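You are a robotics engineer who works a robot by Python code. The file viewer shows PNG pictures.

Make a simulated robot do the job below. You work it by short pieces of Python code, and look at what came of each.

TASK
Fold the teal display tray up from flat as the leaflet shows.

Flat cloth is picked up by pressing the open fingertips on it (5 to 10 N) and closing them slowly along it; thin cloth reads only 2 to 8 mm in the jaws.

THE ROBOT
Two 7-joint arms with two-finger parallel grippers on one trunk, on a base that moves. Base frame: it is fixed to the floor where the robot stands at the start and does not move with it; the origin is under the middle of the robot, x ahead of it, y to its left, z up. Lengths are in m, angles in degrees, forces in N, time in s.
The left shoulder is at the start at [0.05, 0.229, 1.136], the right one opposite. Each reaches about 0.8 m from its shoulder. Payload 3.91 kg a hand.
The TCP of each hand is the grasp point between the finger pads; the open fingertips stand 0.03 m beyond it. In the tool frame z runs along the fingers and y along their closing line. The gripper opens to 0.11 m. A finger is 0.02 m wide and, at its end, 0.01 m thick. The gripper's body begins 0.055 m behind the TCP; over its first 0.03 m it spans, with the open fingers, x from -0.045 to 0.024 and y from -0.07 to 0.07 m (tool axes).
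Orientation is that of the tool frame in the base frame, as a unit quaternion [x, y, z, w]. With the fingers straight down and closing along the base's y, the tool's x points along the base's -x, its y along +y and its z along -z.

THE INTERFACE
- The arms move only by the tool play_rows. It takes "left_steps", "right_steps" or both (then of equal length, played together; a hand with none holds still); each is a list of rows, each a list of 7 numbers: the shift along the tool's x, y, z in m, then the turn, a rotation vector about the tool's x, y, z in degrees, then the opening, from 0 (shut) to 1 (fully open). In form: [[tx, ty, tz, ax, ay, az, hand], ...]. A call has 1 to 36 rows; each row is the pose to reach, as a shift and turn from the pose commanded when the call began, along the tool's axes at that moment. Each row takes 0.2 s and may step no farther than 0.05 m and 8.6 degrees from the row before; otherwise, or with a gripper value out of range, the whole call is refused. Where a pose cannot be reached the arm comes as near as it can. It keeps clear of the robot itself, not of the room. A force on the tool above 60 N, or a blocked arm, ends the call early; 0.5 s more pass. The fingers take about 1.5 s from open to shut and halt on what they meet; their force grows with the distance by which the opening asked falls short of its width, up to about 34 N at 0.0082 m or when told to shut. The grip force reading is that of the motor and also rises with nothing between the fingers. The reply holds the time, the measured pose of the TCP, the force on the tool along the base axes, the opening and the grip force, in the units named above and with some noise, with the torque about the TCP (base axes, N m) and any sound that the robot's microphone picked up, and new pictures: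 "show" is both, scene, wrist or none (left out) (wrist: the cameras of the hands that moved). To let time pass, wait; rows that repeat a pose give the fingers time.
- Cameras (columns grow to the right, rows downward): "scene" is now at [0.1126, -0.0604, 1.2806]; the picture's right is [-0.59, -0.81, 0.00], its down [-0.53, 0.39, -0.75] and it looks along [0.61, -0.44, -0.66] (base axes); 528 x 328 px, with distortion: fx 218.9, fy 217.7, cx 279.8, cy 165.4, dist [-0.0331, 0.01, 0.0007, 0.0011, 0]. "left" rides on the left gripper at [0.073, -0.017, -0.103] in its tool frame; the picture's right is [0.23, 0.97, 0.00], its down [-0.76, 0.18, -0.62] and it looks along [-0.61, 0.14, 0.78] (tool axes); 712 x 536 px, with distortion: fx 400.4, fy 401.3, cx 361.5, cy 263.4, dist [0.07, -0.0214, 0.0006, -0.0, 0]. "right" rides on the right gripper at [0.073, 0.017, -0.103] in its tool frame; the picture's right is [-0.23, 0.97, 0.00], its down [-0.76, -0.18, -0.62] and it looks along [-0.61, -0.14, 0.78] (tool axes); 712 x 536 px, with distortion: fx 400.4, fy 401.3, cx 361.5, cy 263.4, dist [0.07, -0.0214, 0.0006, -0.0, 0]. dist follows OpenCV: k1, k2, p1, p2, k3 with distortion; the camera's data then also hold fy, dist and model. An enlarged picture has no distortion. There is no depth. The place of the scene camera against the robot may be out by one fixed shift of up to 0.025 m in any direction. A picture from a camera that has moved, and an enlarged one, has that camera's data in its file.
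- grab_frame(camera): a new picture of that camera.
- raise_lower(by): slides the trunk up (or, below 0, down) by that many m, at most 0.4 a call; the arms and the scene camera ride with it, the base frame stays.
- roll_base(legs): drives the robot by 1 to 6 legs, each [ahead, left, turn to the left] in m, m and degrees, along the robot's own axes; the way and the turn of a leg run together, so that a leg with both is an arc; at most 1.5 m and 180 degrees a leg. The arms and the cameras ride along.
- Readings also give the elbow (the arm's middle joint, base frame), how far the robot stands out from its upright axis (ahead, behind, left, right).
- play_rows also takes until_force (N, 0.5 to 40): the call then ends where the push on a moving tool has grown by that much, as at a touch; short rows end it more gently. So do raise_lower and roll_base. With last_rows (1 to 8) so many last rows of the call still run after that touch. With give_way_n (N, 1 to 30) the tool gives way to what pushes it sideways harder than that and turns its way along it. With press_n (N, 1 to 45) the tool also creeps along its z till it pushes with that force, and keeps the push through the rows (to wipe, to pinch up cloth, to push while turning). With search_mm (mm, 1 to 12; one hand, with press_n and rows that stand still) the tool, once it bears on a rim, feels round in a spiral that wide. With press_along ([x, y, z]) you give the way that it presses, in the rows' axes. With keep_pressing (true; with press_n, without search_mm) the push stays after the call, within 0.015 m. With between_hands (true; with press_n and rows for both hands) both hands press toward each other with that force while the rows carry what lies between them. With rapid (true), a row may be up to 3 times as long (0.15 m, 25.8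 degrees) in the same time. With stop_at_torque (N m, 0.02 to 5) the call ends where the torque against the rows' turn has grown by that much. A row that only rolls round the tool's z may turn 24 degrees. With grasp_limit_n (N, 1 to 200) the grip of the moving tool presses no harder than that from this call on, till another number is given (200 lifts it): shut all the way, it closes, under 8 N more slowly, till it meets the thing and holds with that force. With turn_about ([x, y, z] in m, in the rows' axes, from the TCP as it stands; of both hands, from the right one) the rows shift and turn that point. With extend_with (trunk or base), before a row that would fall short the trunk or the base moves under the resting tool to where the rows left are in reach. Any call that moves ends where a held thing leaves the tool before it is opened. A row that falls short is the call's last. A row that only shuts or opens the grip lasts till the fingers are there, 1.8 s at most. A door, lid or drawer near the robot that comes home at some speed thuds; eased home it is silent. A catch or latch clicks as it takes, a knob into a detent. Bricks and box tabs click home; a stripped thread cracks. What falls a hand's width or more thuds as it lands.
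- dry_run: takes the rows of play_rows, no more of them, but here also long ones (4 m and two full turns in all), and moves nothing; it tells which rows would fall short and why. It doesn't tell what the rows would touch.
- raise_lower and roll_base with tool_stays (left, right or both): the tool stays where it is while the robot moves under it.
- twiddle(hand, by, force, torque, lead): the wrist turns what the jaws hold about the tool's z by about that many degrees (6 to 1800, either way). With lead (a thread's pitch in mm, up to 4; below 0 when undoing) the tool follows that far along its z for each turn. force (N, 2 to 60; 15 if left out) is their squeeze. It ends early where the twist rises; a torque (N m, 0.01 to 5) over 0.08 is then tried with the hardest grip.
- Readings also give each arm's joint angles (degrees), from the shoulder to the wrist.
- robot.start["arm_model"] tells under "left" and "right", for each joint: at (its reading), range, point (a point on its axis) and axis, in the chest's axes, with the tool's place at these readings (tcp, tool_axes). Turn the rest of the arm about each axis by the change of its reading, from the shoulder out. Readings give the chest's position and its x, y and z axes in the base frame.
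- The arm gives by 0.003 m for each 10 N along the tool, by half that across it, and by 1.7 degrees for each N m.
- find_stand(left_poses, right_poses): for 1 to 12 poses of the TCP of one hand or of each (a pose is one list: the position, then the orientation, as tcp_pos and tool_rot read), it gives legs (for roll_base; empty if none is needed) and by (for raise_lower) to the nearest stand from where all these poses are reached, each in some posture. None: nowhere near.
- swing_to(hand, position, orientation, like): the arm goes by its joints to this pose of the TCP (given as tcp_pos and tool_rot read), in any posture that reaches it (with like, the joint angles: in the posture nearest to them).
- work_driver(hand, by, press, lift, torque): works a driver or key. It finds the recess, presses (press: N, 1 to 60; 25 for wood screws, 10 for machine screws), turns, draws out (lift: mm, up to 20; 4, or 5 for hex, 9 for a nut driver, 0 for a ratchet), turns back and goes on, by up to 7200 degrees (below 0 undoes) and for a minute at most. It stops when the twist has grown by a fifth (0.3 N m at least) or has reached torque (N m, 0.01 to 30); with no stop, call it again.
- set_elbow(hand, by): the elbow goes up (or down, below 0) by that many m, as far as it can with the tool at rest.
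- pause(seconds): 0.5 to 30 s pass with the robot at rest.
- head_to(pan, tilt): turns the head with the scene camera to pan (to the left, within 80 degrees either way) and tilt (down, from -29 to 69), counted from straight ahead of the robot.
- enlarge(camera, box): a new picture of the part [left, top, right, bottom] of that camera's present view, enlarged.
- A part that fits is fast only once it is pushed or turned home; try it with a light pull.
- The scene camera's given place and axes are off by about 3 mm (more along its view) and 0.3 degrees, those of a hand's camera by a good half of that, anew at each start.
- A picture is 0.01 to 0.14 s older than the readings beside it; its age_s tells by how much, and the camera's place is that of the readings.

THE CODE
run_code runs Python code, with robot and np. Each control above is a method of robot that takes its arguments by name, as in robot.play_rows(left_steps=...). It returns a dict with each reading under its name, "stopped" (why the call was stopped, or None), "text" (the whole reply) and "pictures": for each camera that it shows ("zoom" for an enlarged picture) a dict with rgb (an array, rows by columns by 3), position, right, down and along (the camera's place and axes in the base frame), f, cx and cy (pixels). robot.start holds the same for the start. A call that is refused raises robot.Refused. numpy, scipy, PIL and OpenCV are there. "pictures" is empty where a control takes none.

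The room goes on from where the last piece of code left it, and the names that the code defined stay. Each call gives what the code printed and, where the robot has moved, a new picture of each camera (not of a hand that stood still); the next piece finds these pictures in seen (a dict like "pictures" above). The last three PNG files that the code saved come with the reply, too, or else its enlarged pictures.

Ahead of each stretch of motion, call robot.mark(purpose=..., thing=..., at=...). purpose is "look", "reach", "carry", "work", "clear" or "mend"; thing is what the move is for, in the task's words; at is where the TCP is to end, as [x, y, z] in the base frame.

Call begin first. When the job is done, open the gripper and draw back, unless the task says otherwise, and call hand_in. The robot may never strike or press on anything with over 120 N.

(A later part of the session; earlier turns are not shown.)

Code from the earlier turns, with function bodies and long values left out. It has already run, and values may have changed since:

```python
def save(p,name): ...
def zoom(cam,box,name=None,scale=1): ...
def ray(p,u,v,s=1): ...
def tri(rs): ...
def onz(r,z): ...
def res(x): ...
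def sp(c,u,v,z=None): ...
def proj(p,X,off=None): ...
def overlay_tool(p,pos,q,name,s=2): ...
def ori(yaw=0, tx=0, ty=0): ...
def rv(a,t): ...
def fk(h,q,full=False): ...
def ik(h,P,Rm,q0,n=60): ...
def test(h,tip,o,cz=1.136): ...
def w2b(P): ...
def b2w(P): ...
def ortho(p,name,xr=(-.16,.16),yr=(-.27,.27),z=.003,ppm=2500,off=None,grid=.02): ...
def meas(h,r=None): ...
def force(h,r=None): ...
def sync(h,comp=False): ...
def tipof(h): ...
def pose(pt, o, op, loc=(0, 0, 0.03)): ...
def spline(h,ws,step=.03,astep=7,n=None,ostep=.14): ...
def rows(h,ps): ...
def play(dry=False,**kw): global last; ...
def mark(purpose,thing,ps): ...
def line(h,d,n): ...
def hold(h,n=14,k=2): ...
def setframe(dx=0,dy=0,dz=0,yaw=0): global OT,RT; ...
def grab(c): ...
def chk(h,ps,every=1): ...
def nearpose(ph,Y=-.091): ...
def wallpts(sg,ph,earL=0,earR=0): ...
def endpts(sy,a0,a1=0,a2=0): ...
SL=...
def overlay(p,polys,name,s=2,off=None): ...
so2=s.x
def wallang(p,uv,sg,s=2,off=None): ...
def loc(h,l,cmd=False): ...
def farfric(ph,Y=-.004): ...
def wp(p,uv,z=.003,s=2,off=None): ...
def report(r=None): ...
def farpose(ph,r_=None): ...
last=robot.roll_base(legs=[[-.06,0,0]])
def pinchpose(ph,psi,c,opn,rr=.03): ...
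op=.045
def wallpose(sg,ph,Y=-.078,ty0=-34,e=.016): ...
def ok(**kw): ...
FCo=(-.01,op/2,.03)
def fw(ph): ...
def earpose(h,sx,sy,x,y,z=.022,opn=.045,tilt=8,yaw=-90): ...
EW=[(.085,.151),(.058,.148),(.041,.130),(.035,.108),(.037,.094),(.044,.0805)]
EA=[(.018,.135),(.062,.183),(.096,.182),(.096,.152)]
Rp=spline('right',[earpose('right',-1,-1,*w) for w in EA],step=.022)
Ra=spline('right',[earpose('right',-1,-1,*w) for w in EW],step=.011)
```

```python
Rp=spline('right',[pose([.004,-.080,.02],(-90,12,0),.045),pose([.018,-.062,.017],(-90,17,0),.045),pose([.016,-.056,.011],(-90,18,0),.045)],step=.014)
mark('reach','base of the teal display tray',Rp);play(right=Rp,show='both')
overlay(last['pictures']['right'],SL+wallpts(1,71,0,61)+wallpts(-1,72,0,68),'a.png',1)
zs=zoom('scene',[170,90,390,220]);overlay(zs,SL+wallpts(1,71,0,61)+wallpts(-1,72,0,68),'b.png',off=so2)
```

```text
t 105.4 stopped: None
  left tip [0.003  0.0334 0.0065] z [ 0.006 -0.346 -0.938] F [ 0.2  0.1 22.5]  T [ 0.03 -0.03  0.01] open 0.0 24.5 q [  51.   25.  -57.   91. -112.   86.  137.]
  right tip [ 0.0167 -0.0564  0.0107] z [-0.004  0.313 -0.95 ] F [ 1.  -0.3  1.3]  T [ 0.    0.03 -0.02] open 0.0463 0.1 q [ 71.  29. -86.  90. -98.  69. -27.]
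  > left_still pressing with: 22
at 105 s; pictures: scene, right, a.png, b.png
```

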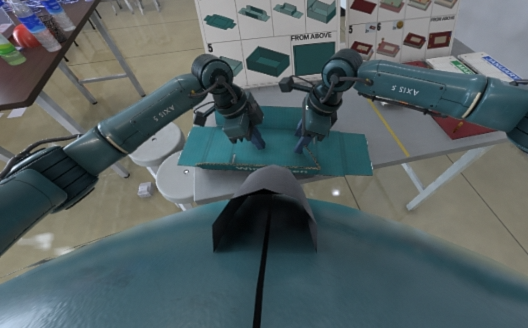

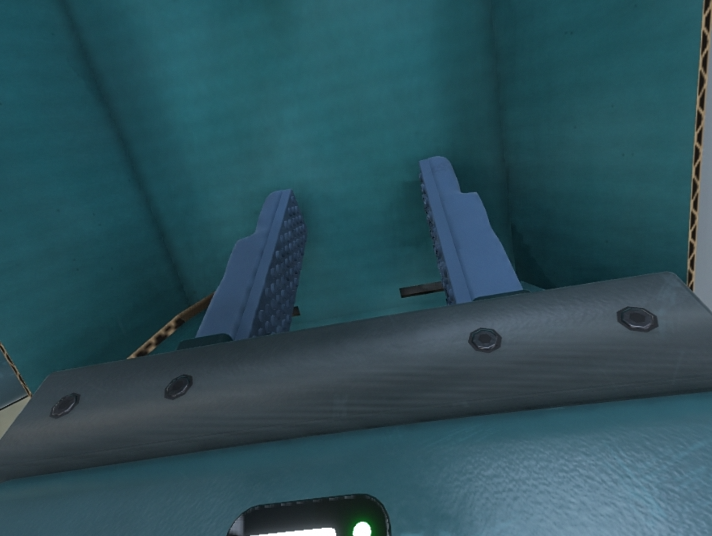

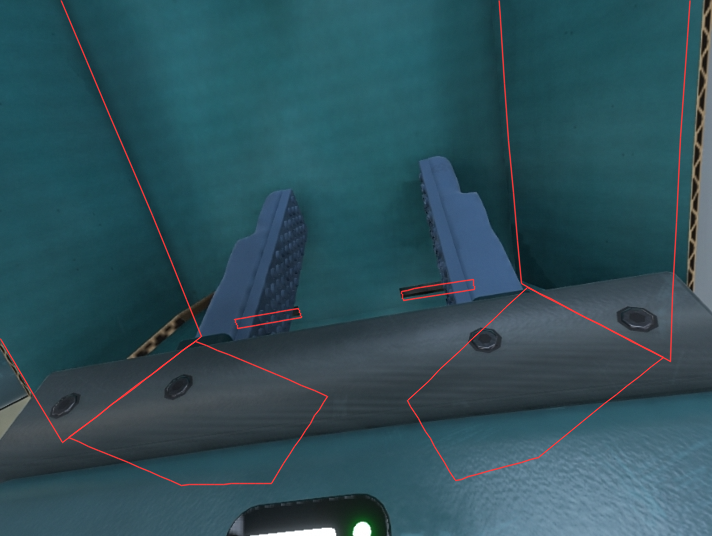

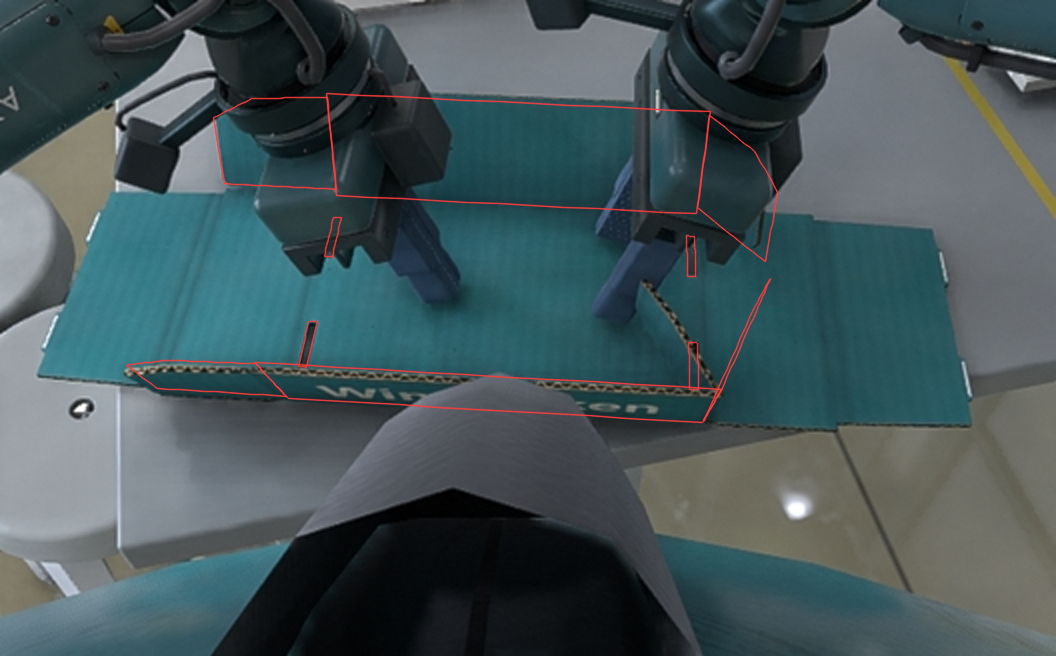

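```python
Rd=[pose([x_,-.055,z],(-90,18,0),.045) for x_,z in ((.021,.0105),(.023,.008),(.023,.005))]
mark('work','hold the teal display tray down',Rd);play(right=Rd,until_force=15);hold('right',22)
sync('left',True)
def EL(sx,*w,**k): return earpose('left',sx,1,*w,yaw=270,**k)
Lp=spline('left',[pose([.003,.042,.02],(270,-17,0),.006),pose([.022,.125,.022],(270,-10,0),.035),EL(1,.066,.183),EL(1,.098,.182),EL(1,.098,.152)],step=.024)
La=spline('left',[EL(1,*w) for w in EW],step=.03)
if ok(left=Lp+[EL(1,*w) for w in EW]+[EL(-1,*w) for w in EA+EW]):
    mark('reach','far left ear of the teal display tray',Lp);play(left=Lp,show='both')
    overlay(last['pictures']['left'],SL+wallpts(1,70,0,61)+wallpts(-1,70,0,68),'a.png')
```

```text
t 106.3 stopped: None
  left tip [0.003  0.0334 0.0065] z [ 0.008 -0.346 -0.938] F [ 1.5  0.1 22.2]  T [ 0.   -0.04  0.  ] open 0.0 25.0 q [  51.   25.  -57.   91. -112.   86.  137.]
  right tip [ 0.0236 -0.056   0.0069] z [-0.002  0.313 -0.95 ] F [-2.1 -1.7  6.2]  T [-0.03  0.14  0.01] open 0.0462 0.1 q [ 71.  29. -86.  88. -98.  68. -28.]
  > left_still pressing with: 22
t 107.1 stopped: None
  left tip [0.0029 0.0334 0.0066] z [ 0.01  -0.346 -0.938] F [ 2.7  0.8 20.6] ('mean', array([ 1.4,  0.8, 20.8])) T [ 0.04 -0.07 -0.05] open 0.0 24.5 q [  51.   25.  -58.   91. -112.   86.  137.]
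  right tip [ 0.0236 -0.056   0.0066] z [ 0.     0.317 -0.948] F [-4.6 -4.7 21.1] ('mean', array([-3.8, -3.3, 14.9])) T [-0.12  0.26 -0.03] open 0.0462 0.1 q [ 71.  29. -86.  88. -98.  68. -29.]
  > left_still pressing with: 22
  > right_still pressing with: 22
every row is in reach
t 110.5 stopped: None
  left tip [0.0707 0.1659 0.0143] z [-0.019 -0.129 -0.991] F [-0.3  0.6 -0.3]  T [ 0.03 -0.03 -0.03] open 0.0455 0.1 q [  61.   28.  -59.   71. -112.   93.  122.]
  right tip [ 0.0238 -0.0557  0.0066] z [-0.001  0.315 -0.949] F [-7.  -4.9 22.1]  T [-0.14  0.18 -0.01] open 0.0462 0.0 q [ 71.  29. -86.  88. -98.  69. -29.]
  > right_still pressing with: 22
at 111 s; pictures: scene, right, left, a.png
```

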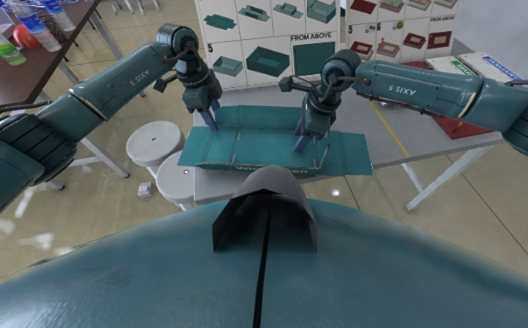

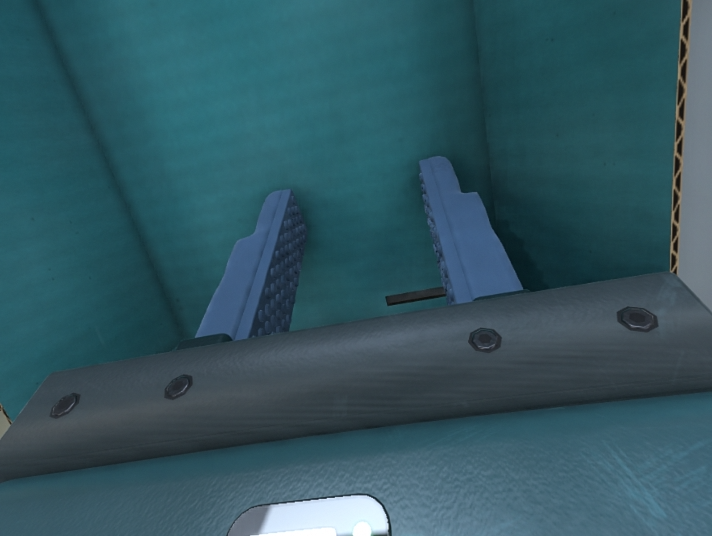

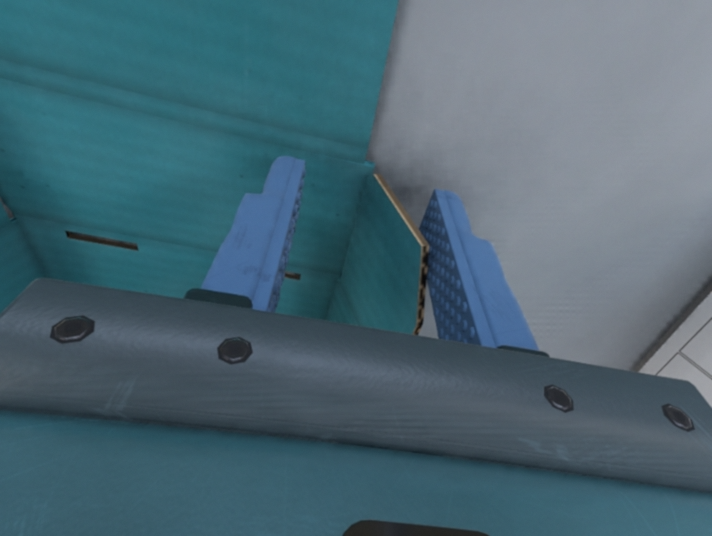

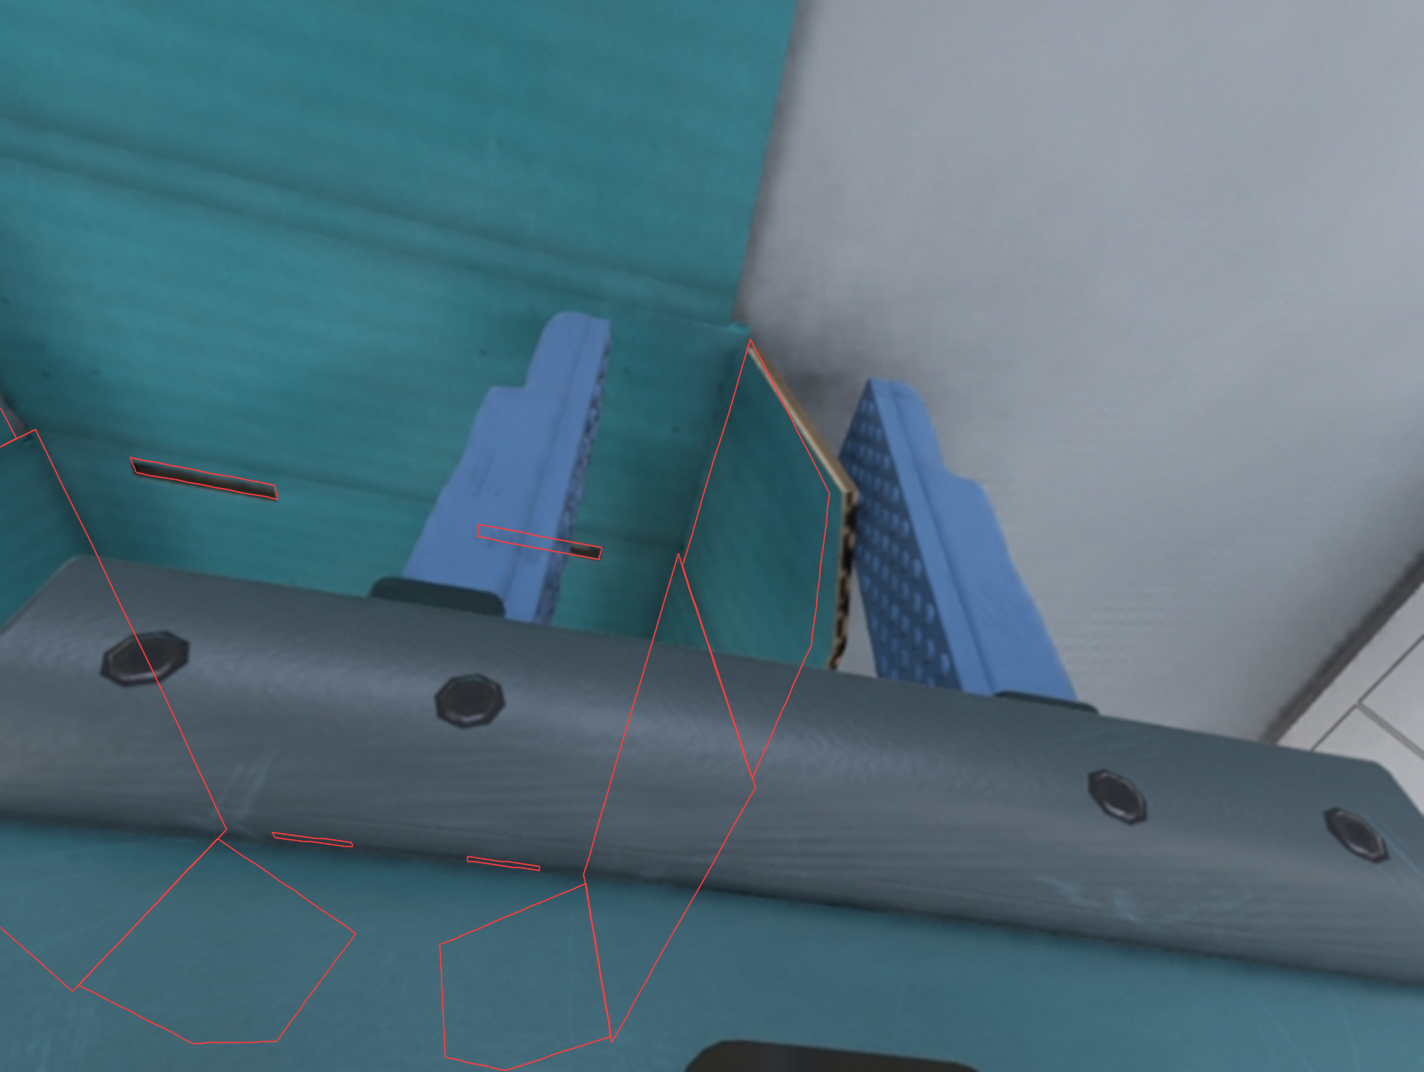

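```python
sync('left')
EW2=EW[:-1]+[(.0465,.079)]
La=spline('left',[EL(1,*w) for w in EW2],step=.011)
mark('work','fold in the far left ear',La);play(left=La,show='wrist');overlay(last['pictures']['left'],SL+wallpts(1,66,140,61)+wallpts(-1,70,0,68),'a.png',1)
Lp=spline('left',[EL(-1,*w) for w in EA[:2]+[(.098,.182),(.098,.152)]],step=.022)
mark('reach','near left ear of the teal display tray',Lp);play(left=Lp,show='both');overlay(last['pictures']['left'],SL+wallpts(1,68,68,61)+wallpts(-1,70,0,68),'b.png')
```

```text
t 114.7 stopped: None
  left tip [0.0254 0.0895 0.019 ] z [ 0.005 -0.142 -0.99 ] F [-0.1  0.1  0.8]  T [-0.05 -0.02 -0.03] open 0.0454 0.0 q [  58.   26.  -60.   86. -115.   94.  136.]
  right tip [ 0.024  -0.0556  0.0066] z [-0.001  0.315 -0.949] F [-5.3 -4.2 22.1]  T [-0.19  0.17  0.02] open 0.0462 0.0 q [ 71.  29. -86.  88. -98.  68. -29.]
  > right_still pressing with: 22
t 117.6 stopped: None
  left tip [-0.0739  0.1607  0.0187] z [ 0.005 -0.142 -0.99 ] F [0.6 0.5 0.1]  T [ 0.01 -0.   -0.01] open 0.0456 0.1 q [  47.   47.  -56.  113. -111.   93.  142.]
  right tip [ 0.0229 -0.0555  0.0064] z [-0.001  0.315 -0.949] F [-5.  -3.8 21.6]  T [-0.18  0.19  0.03] open 0.0462 0.0 q [ 71.  29. -86.  88. -98.  68. -29.]
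  > right_still pressing with: 22
at 118 s; pictures: scene, left, a.png, b.png
```

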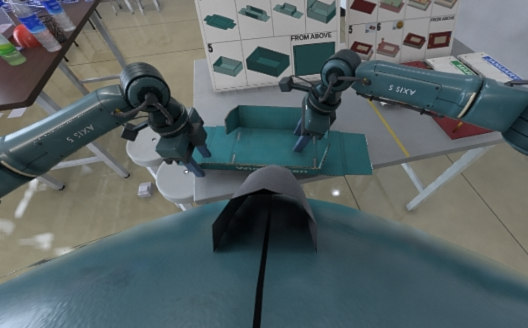

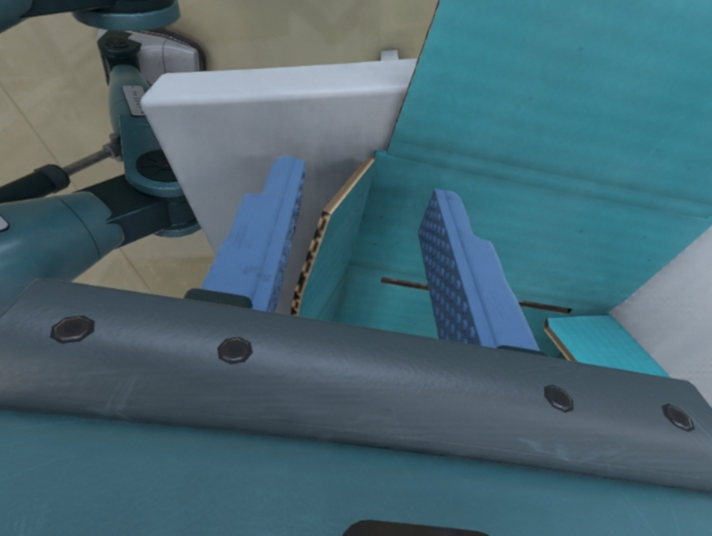

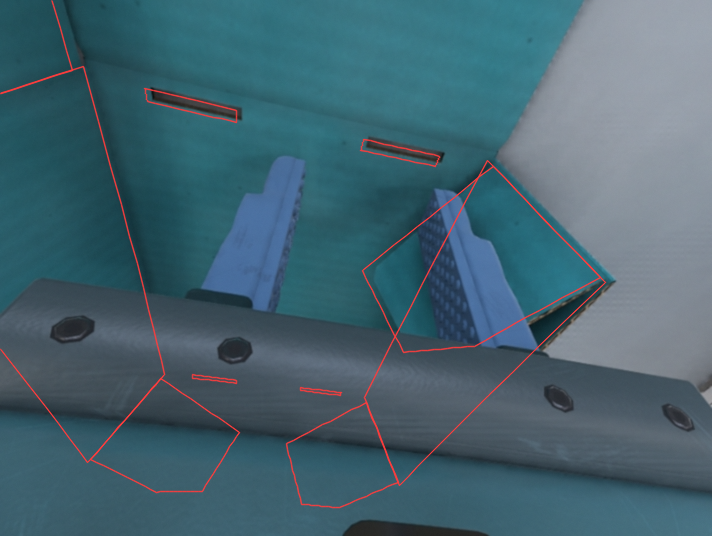

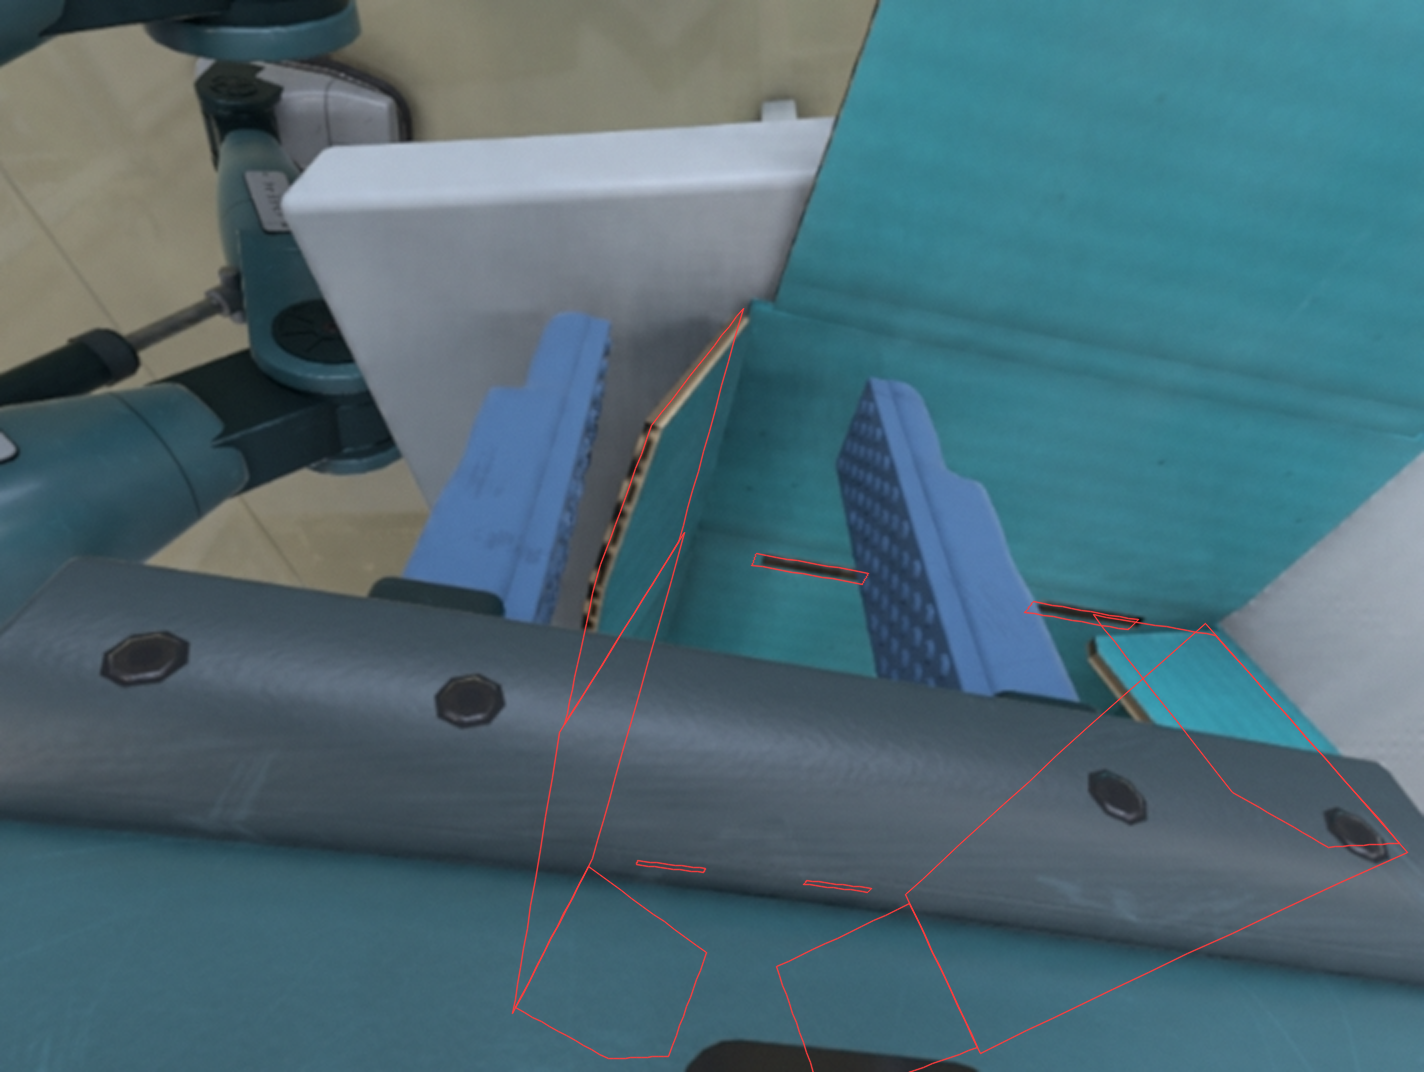

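```python
PL=last['pictures']['left']
print([wp(PL,uv,0) for uv in [(812,170),(310,205)]],[wp(PL,uv) for uv in [(764,556),(1143,618)]])
La=spline('left',[EL(-1,*w) for w in EW],step=.011)
mark('work','fold in the near left ear',La);play(left=La,show='wrist');overlay(last['pictures']['left'],SL+wallpts(1,68,74,61)+wallpts(-1,67,138,68),'a.png',1)
def endpose(sy,x,y,z,th,opn,yaw,where='back'):
    # y: distance from the middle; the point is the inner finger's back (or pad) tip edge, th the outward lean
    R=ori(yaw,-sy*th,0);s_=-sy*np.sign(R[1,1])
    return pose([x,sy*y,z],R,opn,(0,s_*(opn/2+(.009 if where=='back' else 0)),.03))
def EP(x,y,z,th,opn=0,where='back'): return endpose(1,x,y,z,th,opn,180,where)
Lp=spline('left',[pose([-.015,.15,.022],(262,-12,0),.035),pose([-.012,.235,.024],(205,-36,0),.008),EP(-.012,.252,.012,49)])
chk('left',Lp+[EP(-.012,.229,-.012,50),EP(-.012,.11,.115,35)],3);ok(left=Lp+[EP(-.012,.229,-.012,50),EP(-.012,.11,.115,35)])
```

```text
[array([-0.0674,  0.1982,  0.    ]), array([-0.1517,  0.1711,  0.    ])] [array([-0.0507,  0.1041,  0.003 ]), array([0.054 , 0.1056, 0.003 ])]
t 120.8 stopped: None
  left tip [-0.0198  0.0896  0.0202] z [ 0.006 -0.14  -0.99 ] F [-0.7  2.   0.4]  T [ 0.05 -0.04 -0.02] open 0.0456 0.1 q [  54.   31.  -60.   98. -115.   96.  143.]
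  right tip [ 0.0235 -0.0552  0.0065] z [ 0.001  0.319 -0.948] F [-4.5 -4.3 21.6]  T [-0.13  0.23 -0.1 ] open 0.0462 0.1 q [ 71.  29. -86.  88. -98.  68. -28.]
  > right_still pressing with: 22
[-0.019  0.11   0.021] [  66.   38.  -77.   99. -103.   84.  142.] 0.0
[-0.014  0.157  0.022] [ 73.  47. -86.  98. -93.  73. 125.] 0.0
[-0.012  0.187  0.023] [ 70.  54. -83.  98. -89.  69. 101.] 0.0
[-0.011  0.211  0.024] [ 65.  58. -78.  94. -81.  67.  73.] 0.0
[-0.011  0.229  0.024] [ 61.  59. -74.  87. -71.  68.  45.] 0.0
[-0.012  0.245  0.02 ] [ 58.  60. -72.  81. -62.  70.  20.] 0.0
[-0.012  0.255  0.009] [ 55.  59. -71.  74. -55.  72.  -1.] 0.0
[-0.012  0.117  0.11 ] [ 74.  52. -77.  99. -72.  69.  37.] 0.0
every row is in reach
at 121 s; pictures: scene, left, a.png
```

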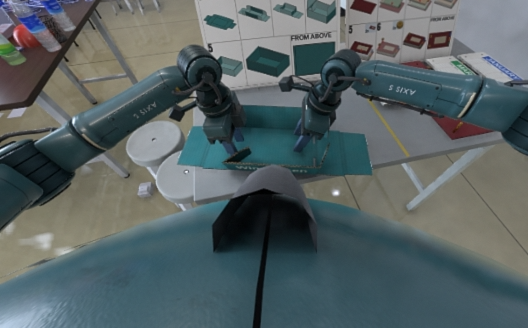

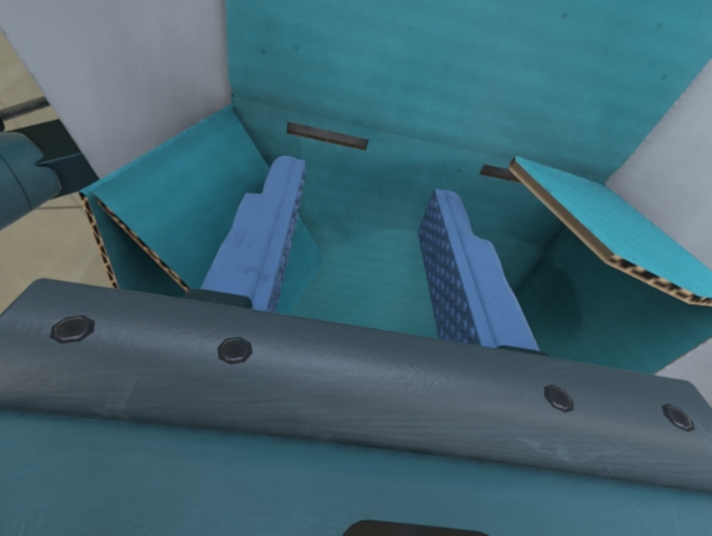

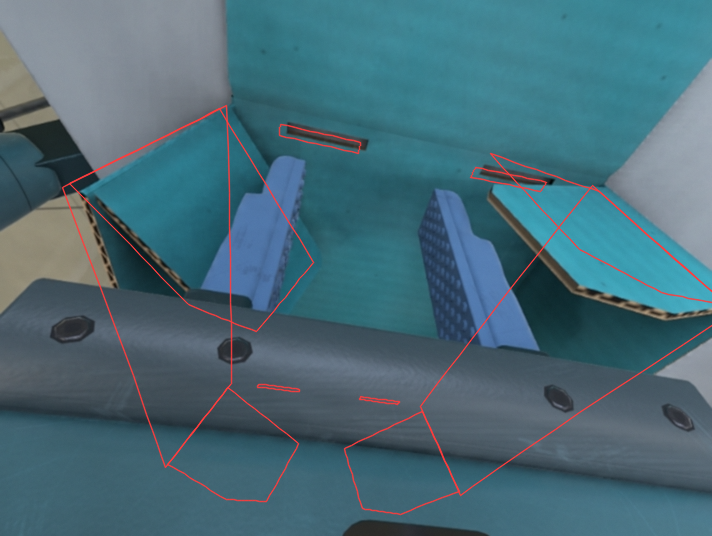

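```python
Lp=spline('left',[pose([-.018,.15,.022],(262,-12,0),.035),pose([-.012,.235,.026],(205,-36,0),.008),EP(-.010,.253,.014,49)])
mark('reach','left end wall of the teal display tray',[EP(-.01,.229,-.012,50)]);play(left=Lp,show='both')
ST=lambda: SL+wallpts(1,68,65,61)+wallpts(-1,70,65,68)
overlay(last['pictures']['left'],ST()+endpts(1,0),'a.png')
zs=zoom('scene',[170,90,390,220]);overlay(zs,ST()+endpts(1,0)+endpts(-1,0),'b.png',off=so2)
```

```text
t 125.7 stopped: None
  left tip [-0.0066  0.2574  0.0051] z [ 0.002 -0.757 -0.653] F [-0.5  0.2 -0.6]  T [-0.03 -0.02  0.  ] open 0.0 25.8 q [ 38.  50. -39.  70. -72.  85.  -2.]
  right tip [ 0.024  -0.0559  0.0066] z [ 0.001  0.319 -0.948] F [-4.1 -3.8 21.9]  T [-0.09  0.22 -0.04] open 0.0462 0.2 q [ 71.  29. -86.  88. -98.  68. -28.]
  > right_still pressing with: 22
at 126 s; pictures: scene, left, a.png, b.png
```

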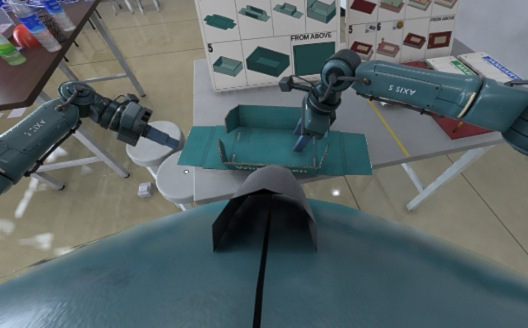

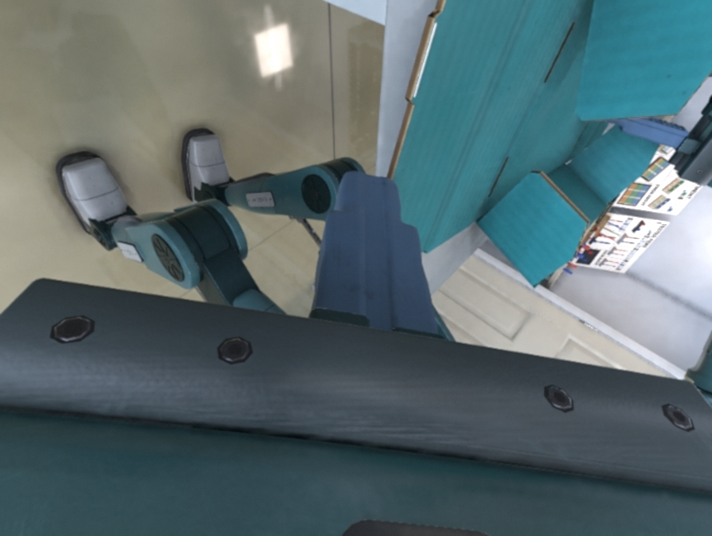

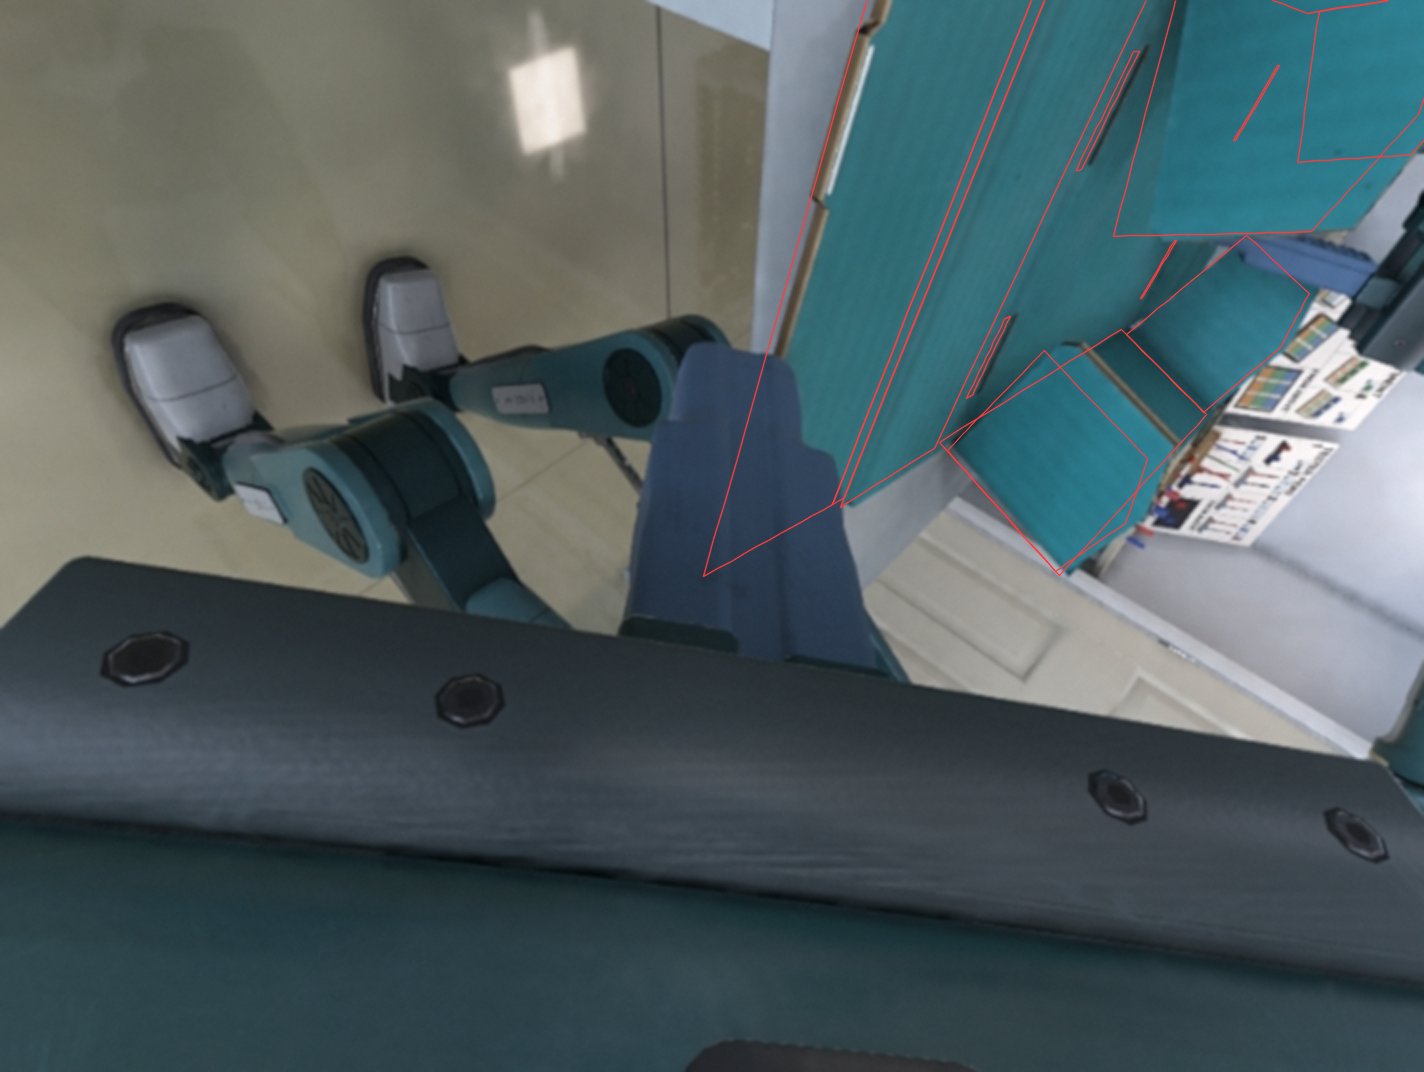

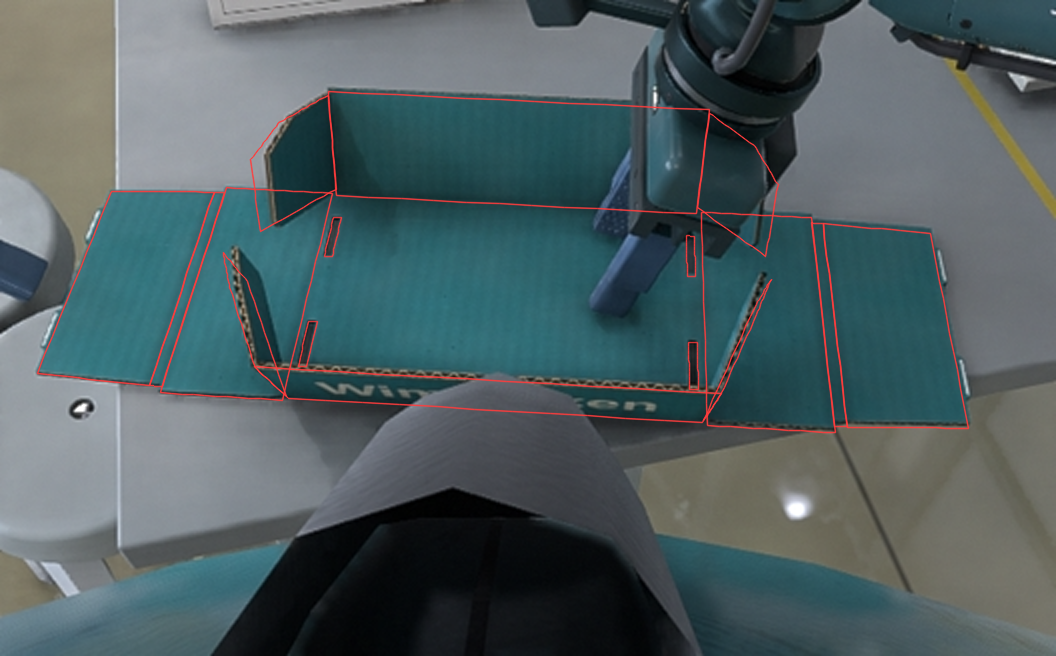

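```python
setframe(dx=.001);sync('left')
def raisept(ps,e=.018):
    th=np.interp(ps,[0,40,95],[50,50,32]);a=np.radians(ps);t=np.radians(th);H=np.array([.109,.002]);d=np.array([np.cos(a),np.sin(a)]);n=np.array([np.sin(a),-np.cos(a)])
    K=H+.1315*d+.0015*n-e*np.array([np.sin(t),np.cos(t)]) if ps<90-th else H+(.1315-e-.001)*d+.0015*n
    return K[0],K[1],th
Lp=spline('left',[EP(-.011,.246,-.003,50),EP(-.011,.230,-.013,50)],step=.012)
play(left=Lp)
La=[EP(-.011,*raisept(x)) for x in [2,6,11,17,23,29,35,41,47,47]]
mark('work','raise the left end wall',[EP(-.011,*raisept(95))]);play(left=La,show='both')
overlay(last['pictures']['left'],SL+endpts(1,47),'a.png')
```

```text
t 127.1 stopped: None
  left tip [-0.0107  0.237  -0.0201] z [-0.003 -0.763 -0.646] F [0.5 0.6 0.3]  T [ 0.   -0.04 -0.01] open 0.0 26.6 q [ 36.  48. -40.  70. -72.  82.  -2.]
  right tip [ 0.0231 -0.0558  0.0066] z [ 0.001  0.319 -0.948] F [-4.8 -3.6 21.8]  T [-0.12  0.21 -0.03] open 0.0462 0.1 q [ 71.  29. -86.  88. -98.  68. -28.]
  > right_still pressing with: 22
t 129.3 stopped: None
  left tip [-0.0116  0.1948  0.0768] z [ 0.004 -0.736 -0.677] F [ 1.7  1.1 -0.6]  T [0.04 0.01 0.05] open 0.0 26.0 q [ 42.  52. -40.  88. -73.  82.  17.]
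  right tip [ 0.0231 -0.0558  0.0066] z [ 0.001  0.319 -0.948] F [-4.6 -4.6 21. ]  T [-0.12  0.16 -0.06] open 0.0462 0.0 q [ 71.  29. -86.  88. -98.  68. -28.]
  > right_still pressing with: 22
at 129 s; pictures: scene, left, a.png
```

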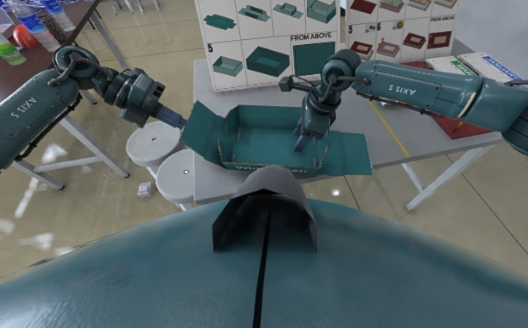

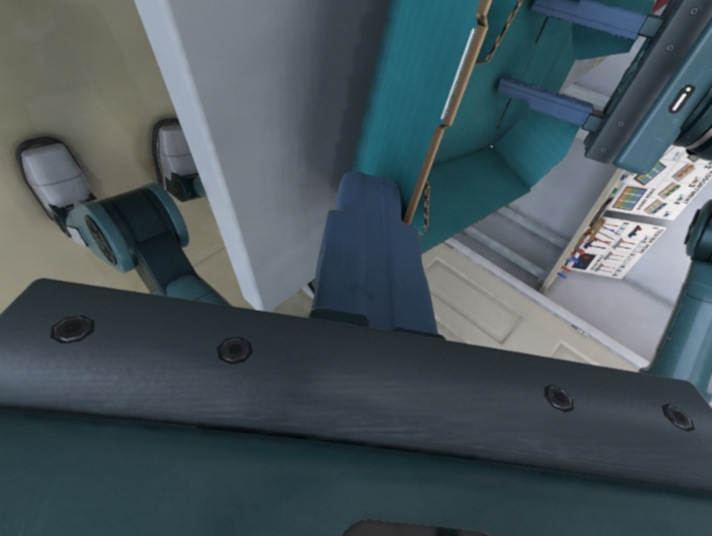

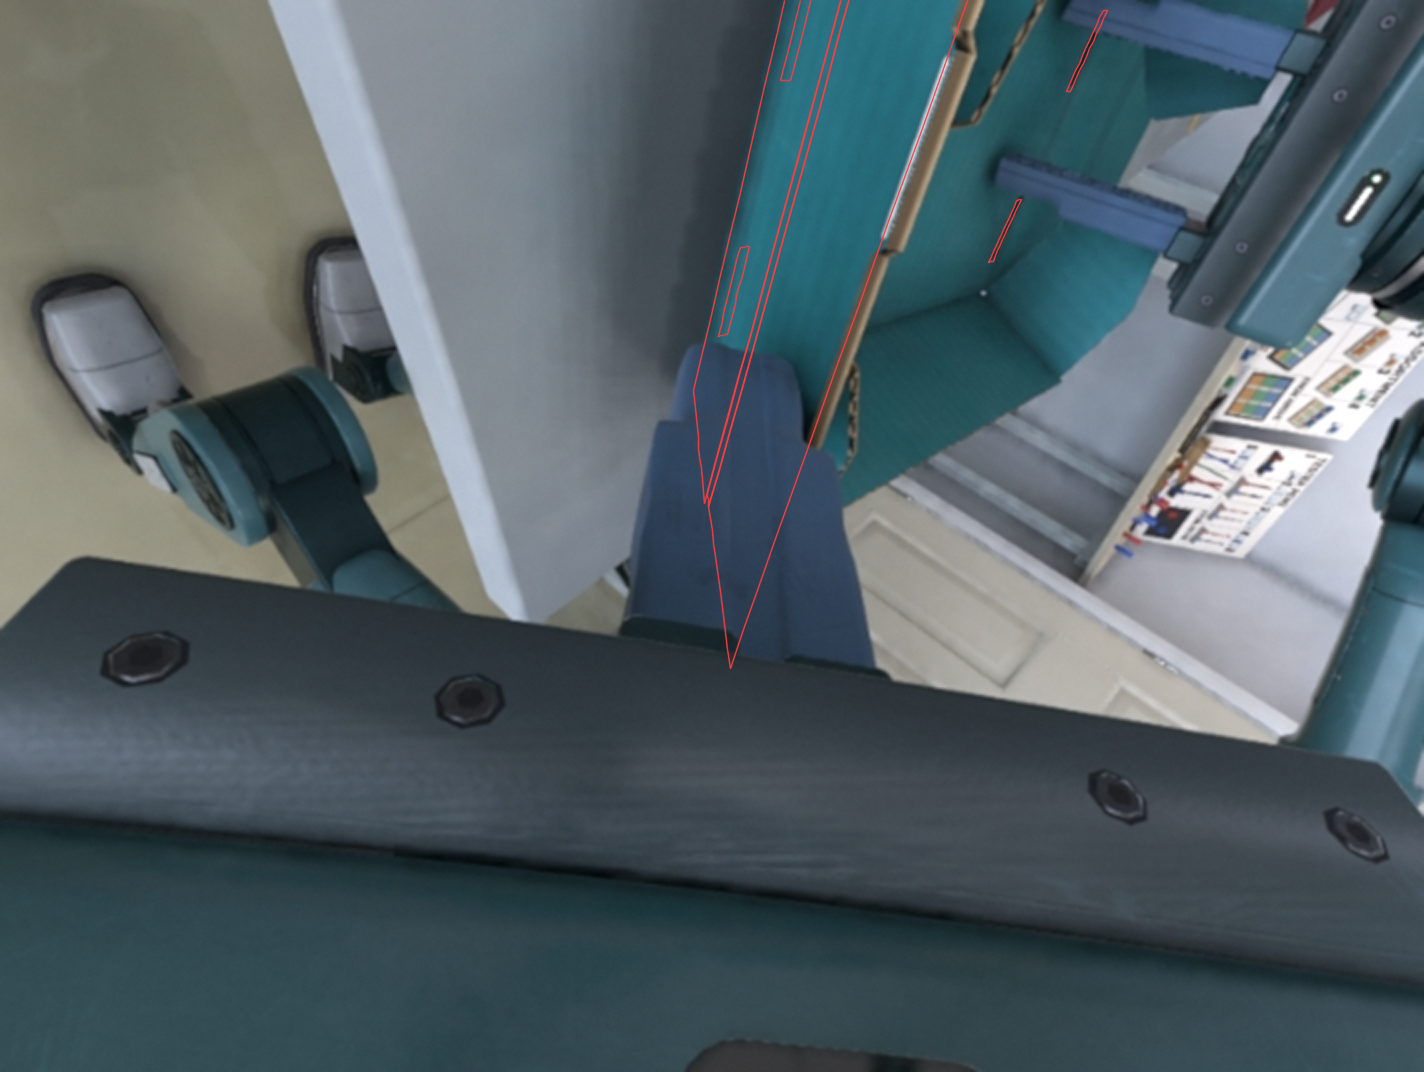

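```python
zs=zoom('scene',[160,80,280,180]);overlay(zs,SL+endpts(1,47),'b.png',off=so2)
La=[EP(np.interp(x,[47,90],[-.011,-.006]),*raisept(x)) for x in [53,60,67,74,81,88,94,97,97,97]]
play(left=La,show='both')
overlay(last['pictures']['left'],SL+endpts(1,88,10,10),'a.png')
zs=zoom('scene',[180,70,300,180]);overlay(zs,SL+endpts(1,88,10,10),'c.png',off=so2)
```

```text
t 131.3 stopped: None
  left tip [-0.0051  0.1073  0.1087] z [ 0.001 -0.531 -0.848] F [0.2 1.5 1.3] ('mean', array([0.1, 1.4, 1.2])) T [ 0.   -0.   -0.03] open 0.0 26.7 q [ 56.  42. -50.  98. -89.  86.  43.]
  right tip [ 0.0232 -0.0558  0.0066] z [ 0.001  0.319 -0.948] F [-4.  -3.6 21.5] ('mean', array([-3.9, -4. , 20.9])) T [-0.11  0.18 -0.02] open 0.0462 0.0 q [ 71.  29. -86.  88. -98.  68. -28.]
  > right_still pressing with: 22
at 131 s; pictures: scene, left, b.png, a.png, c.png
```

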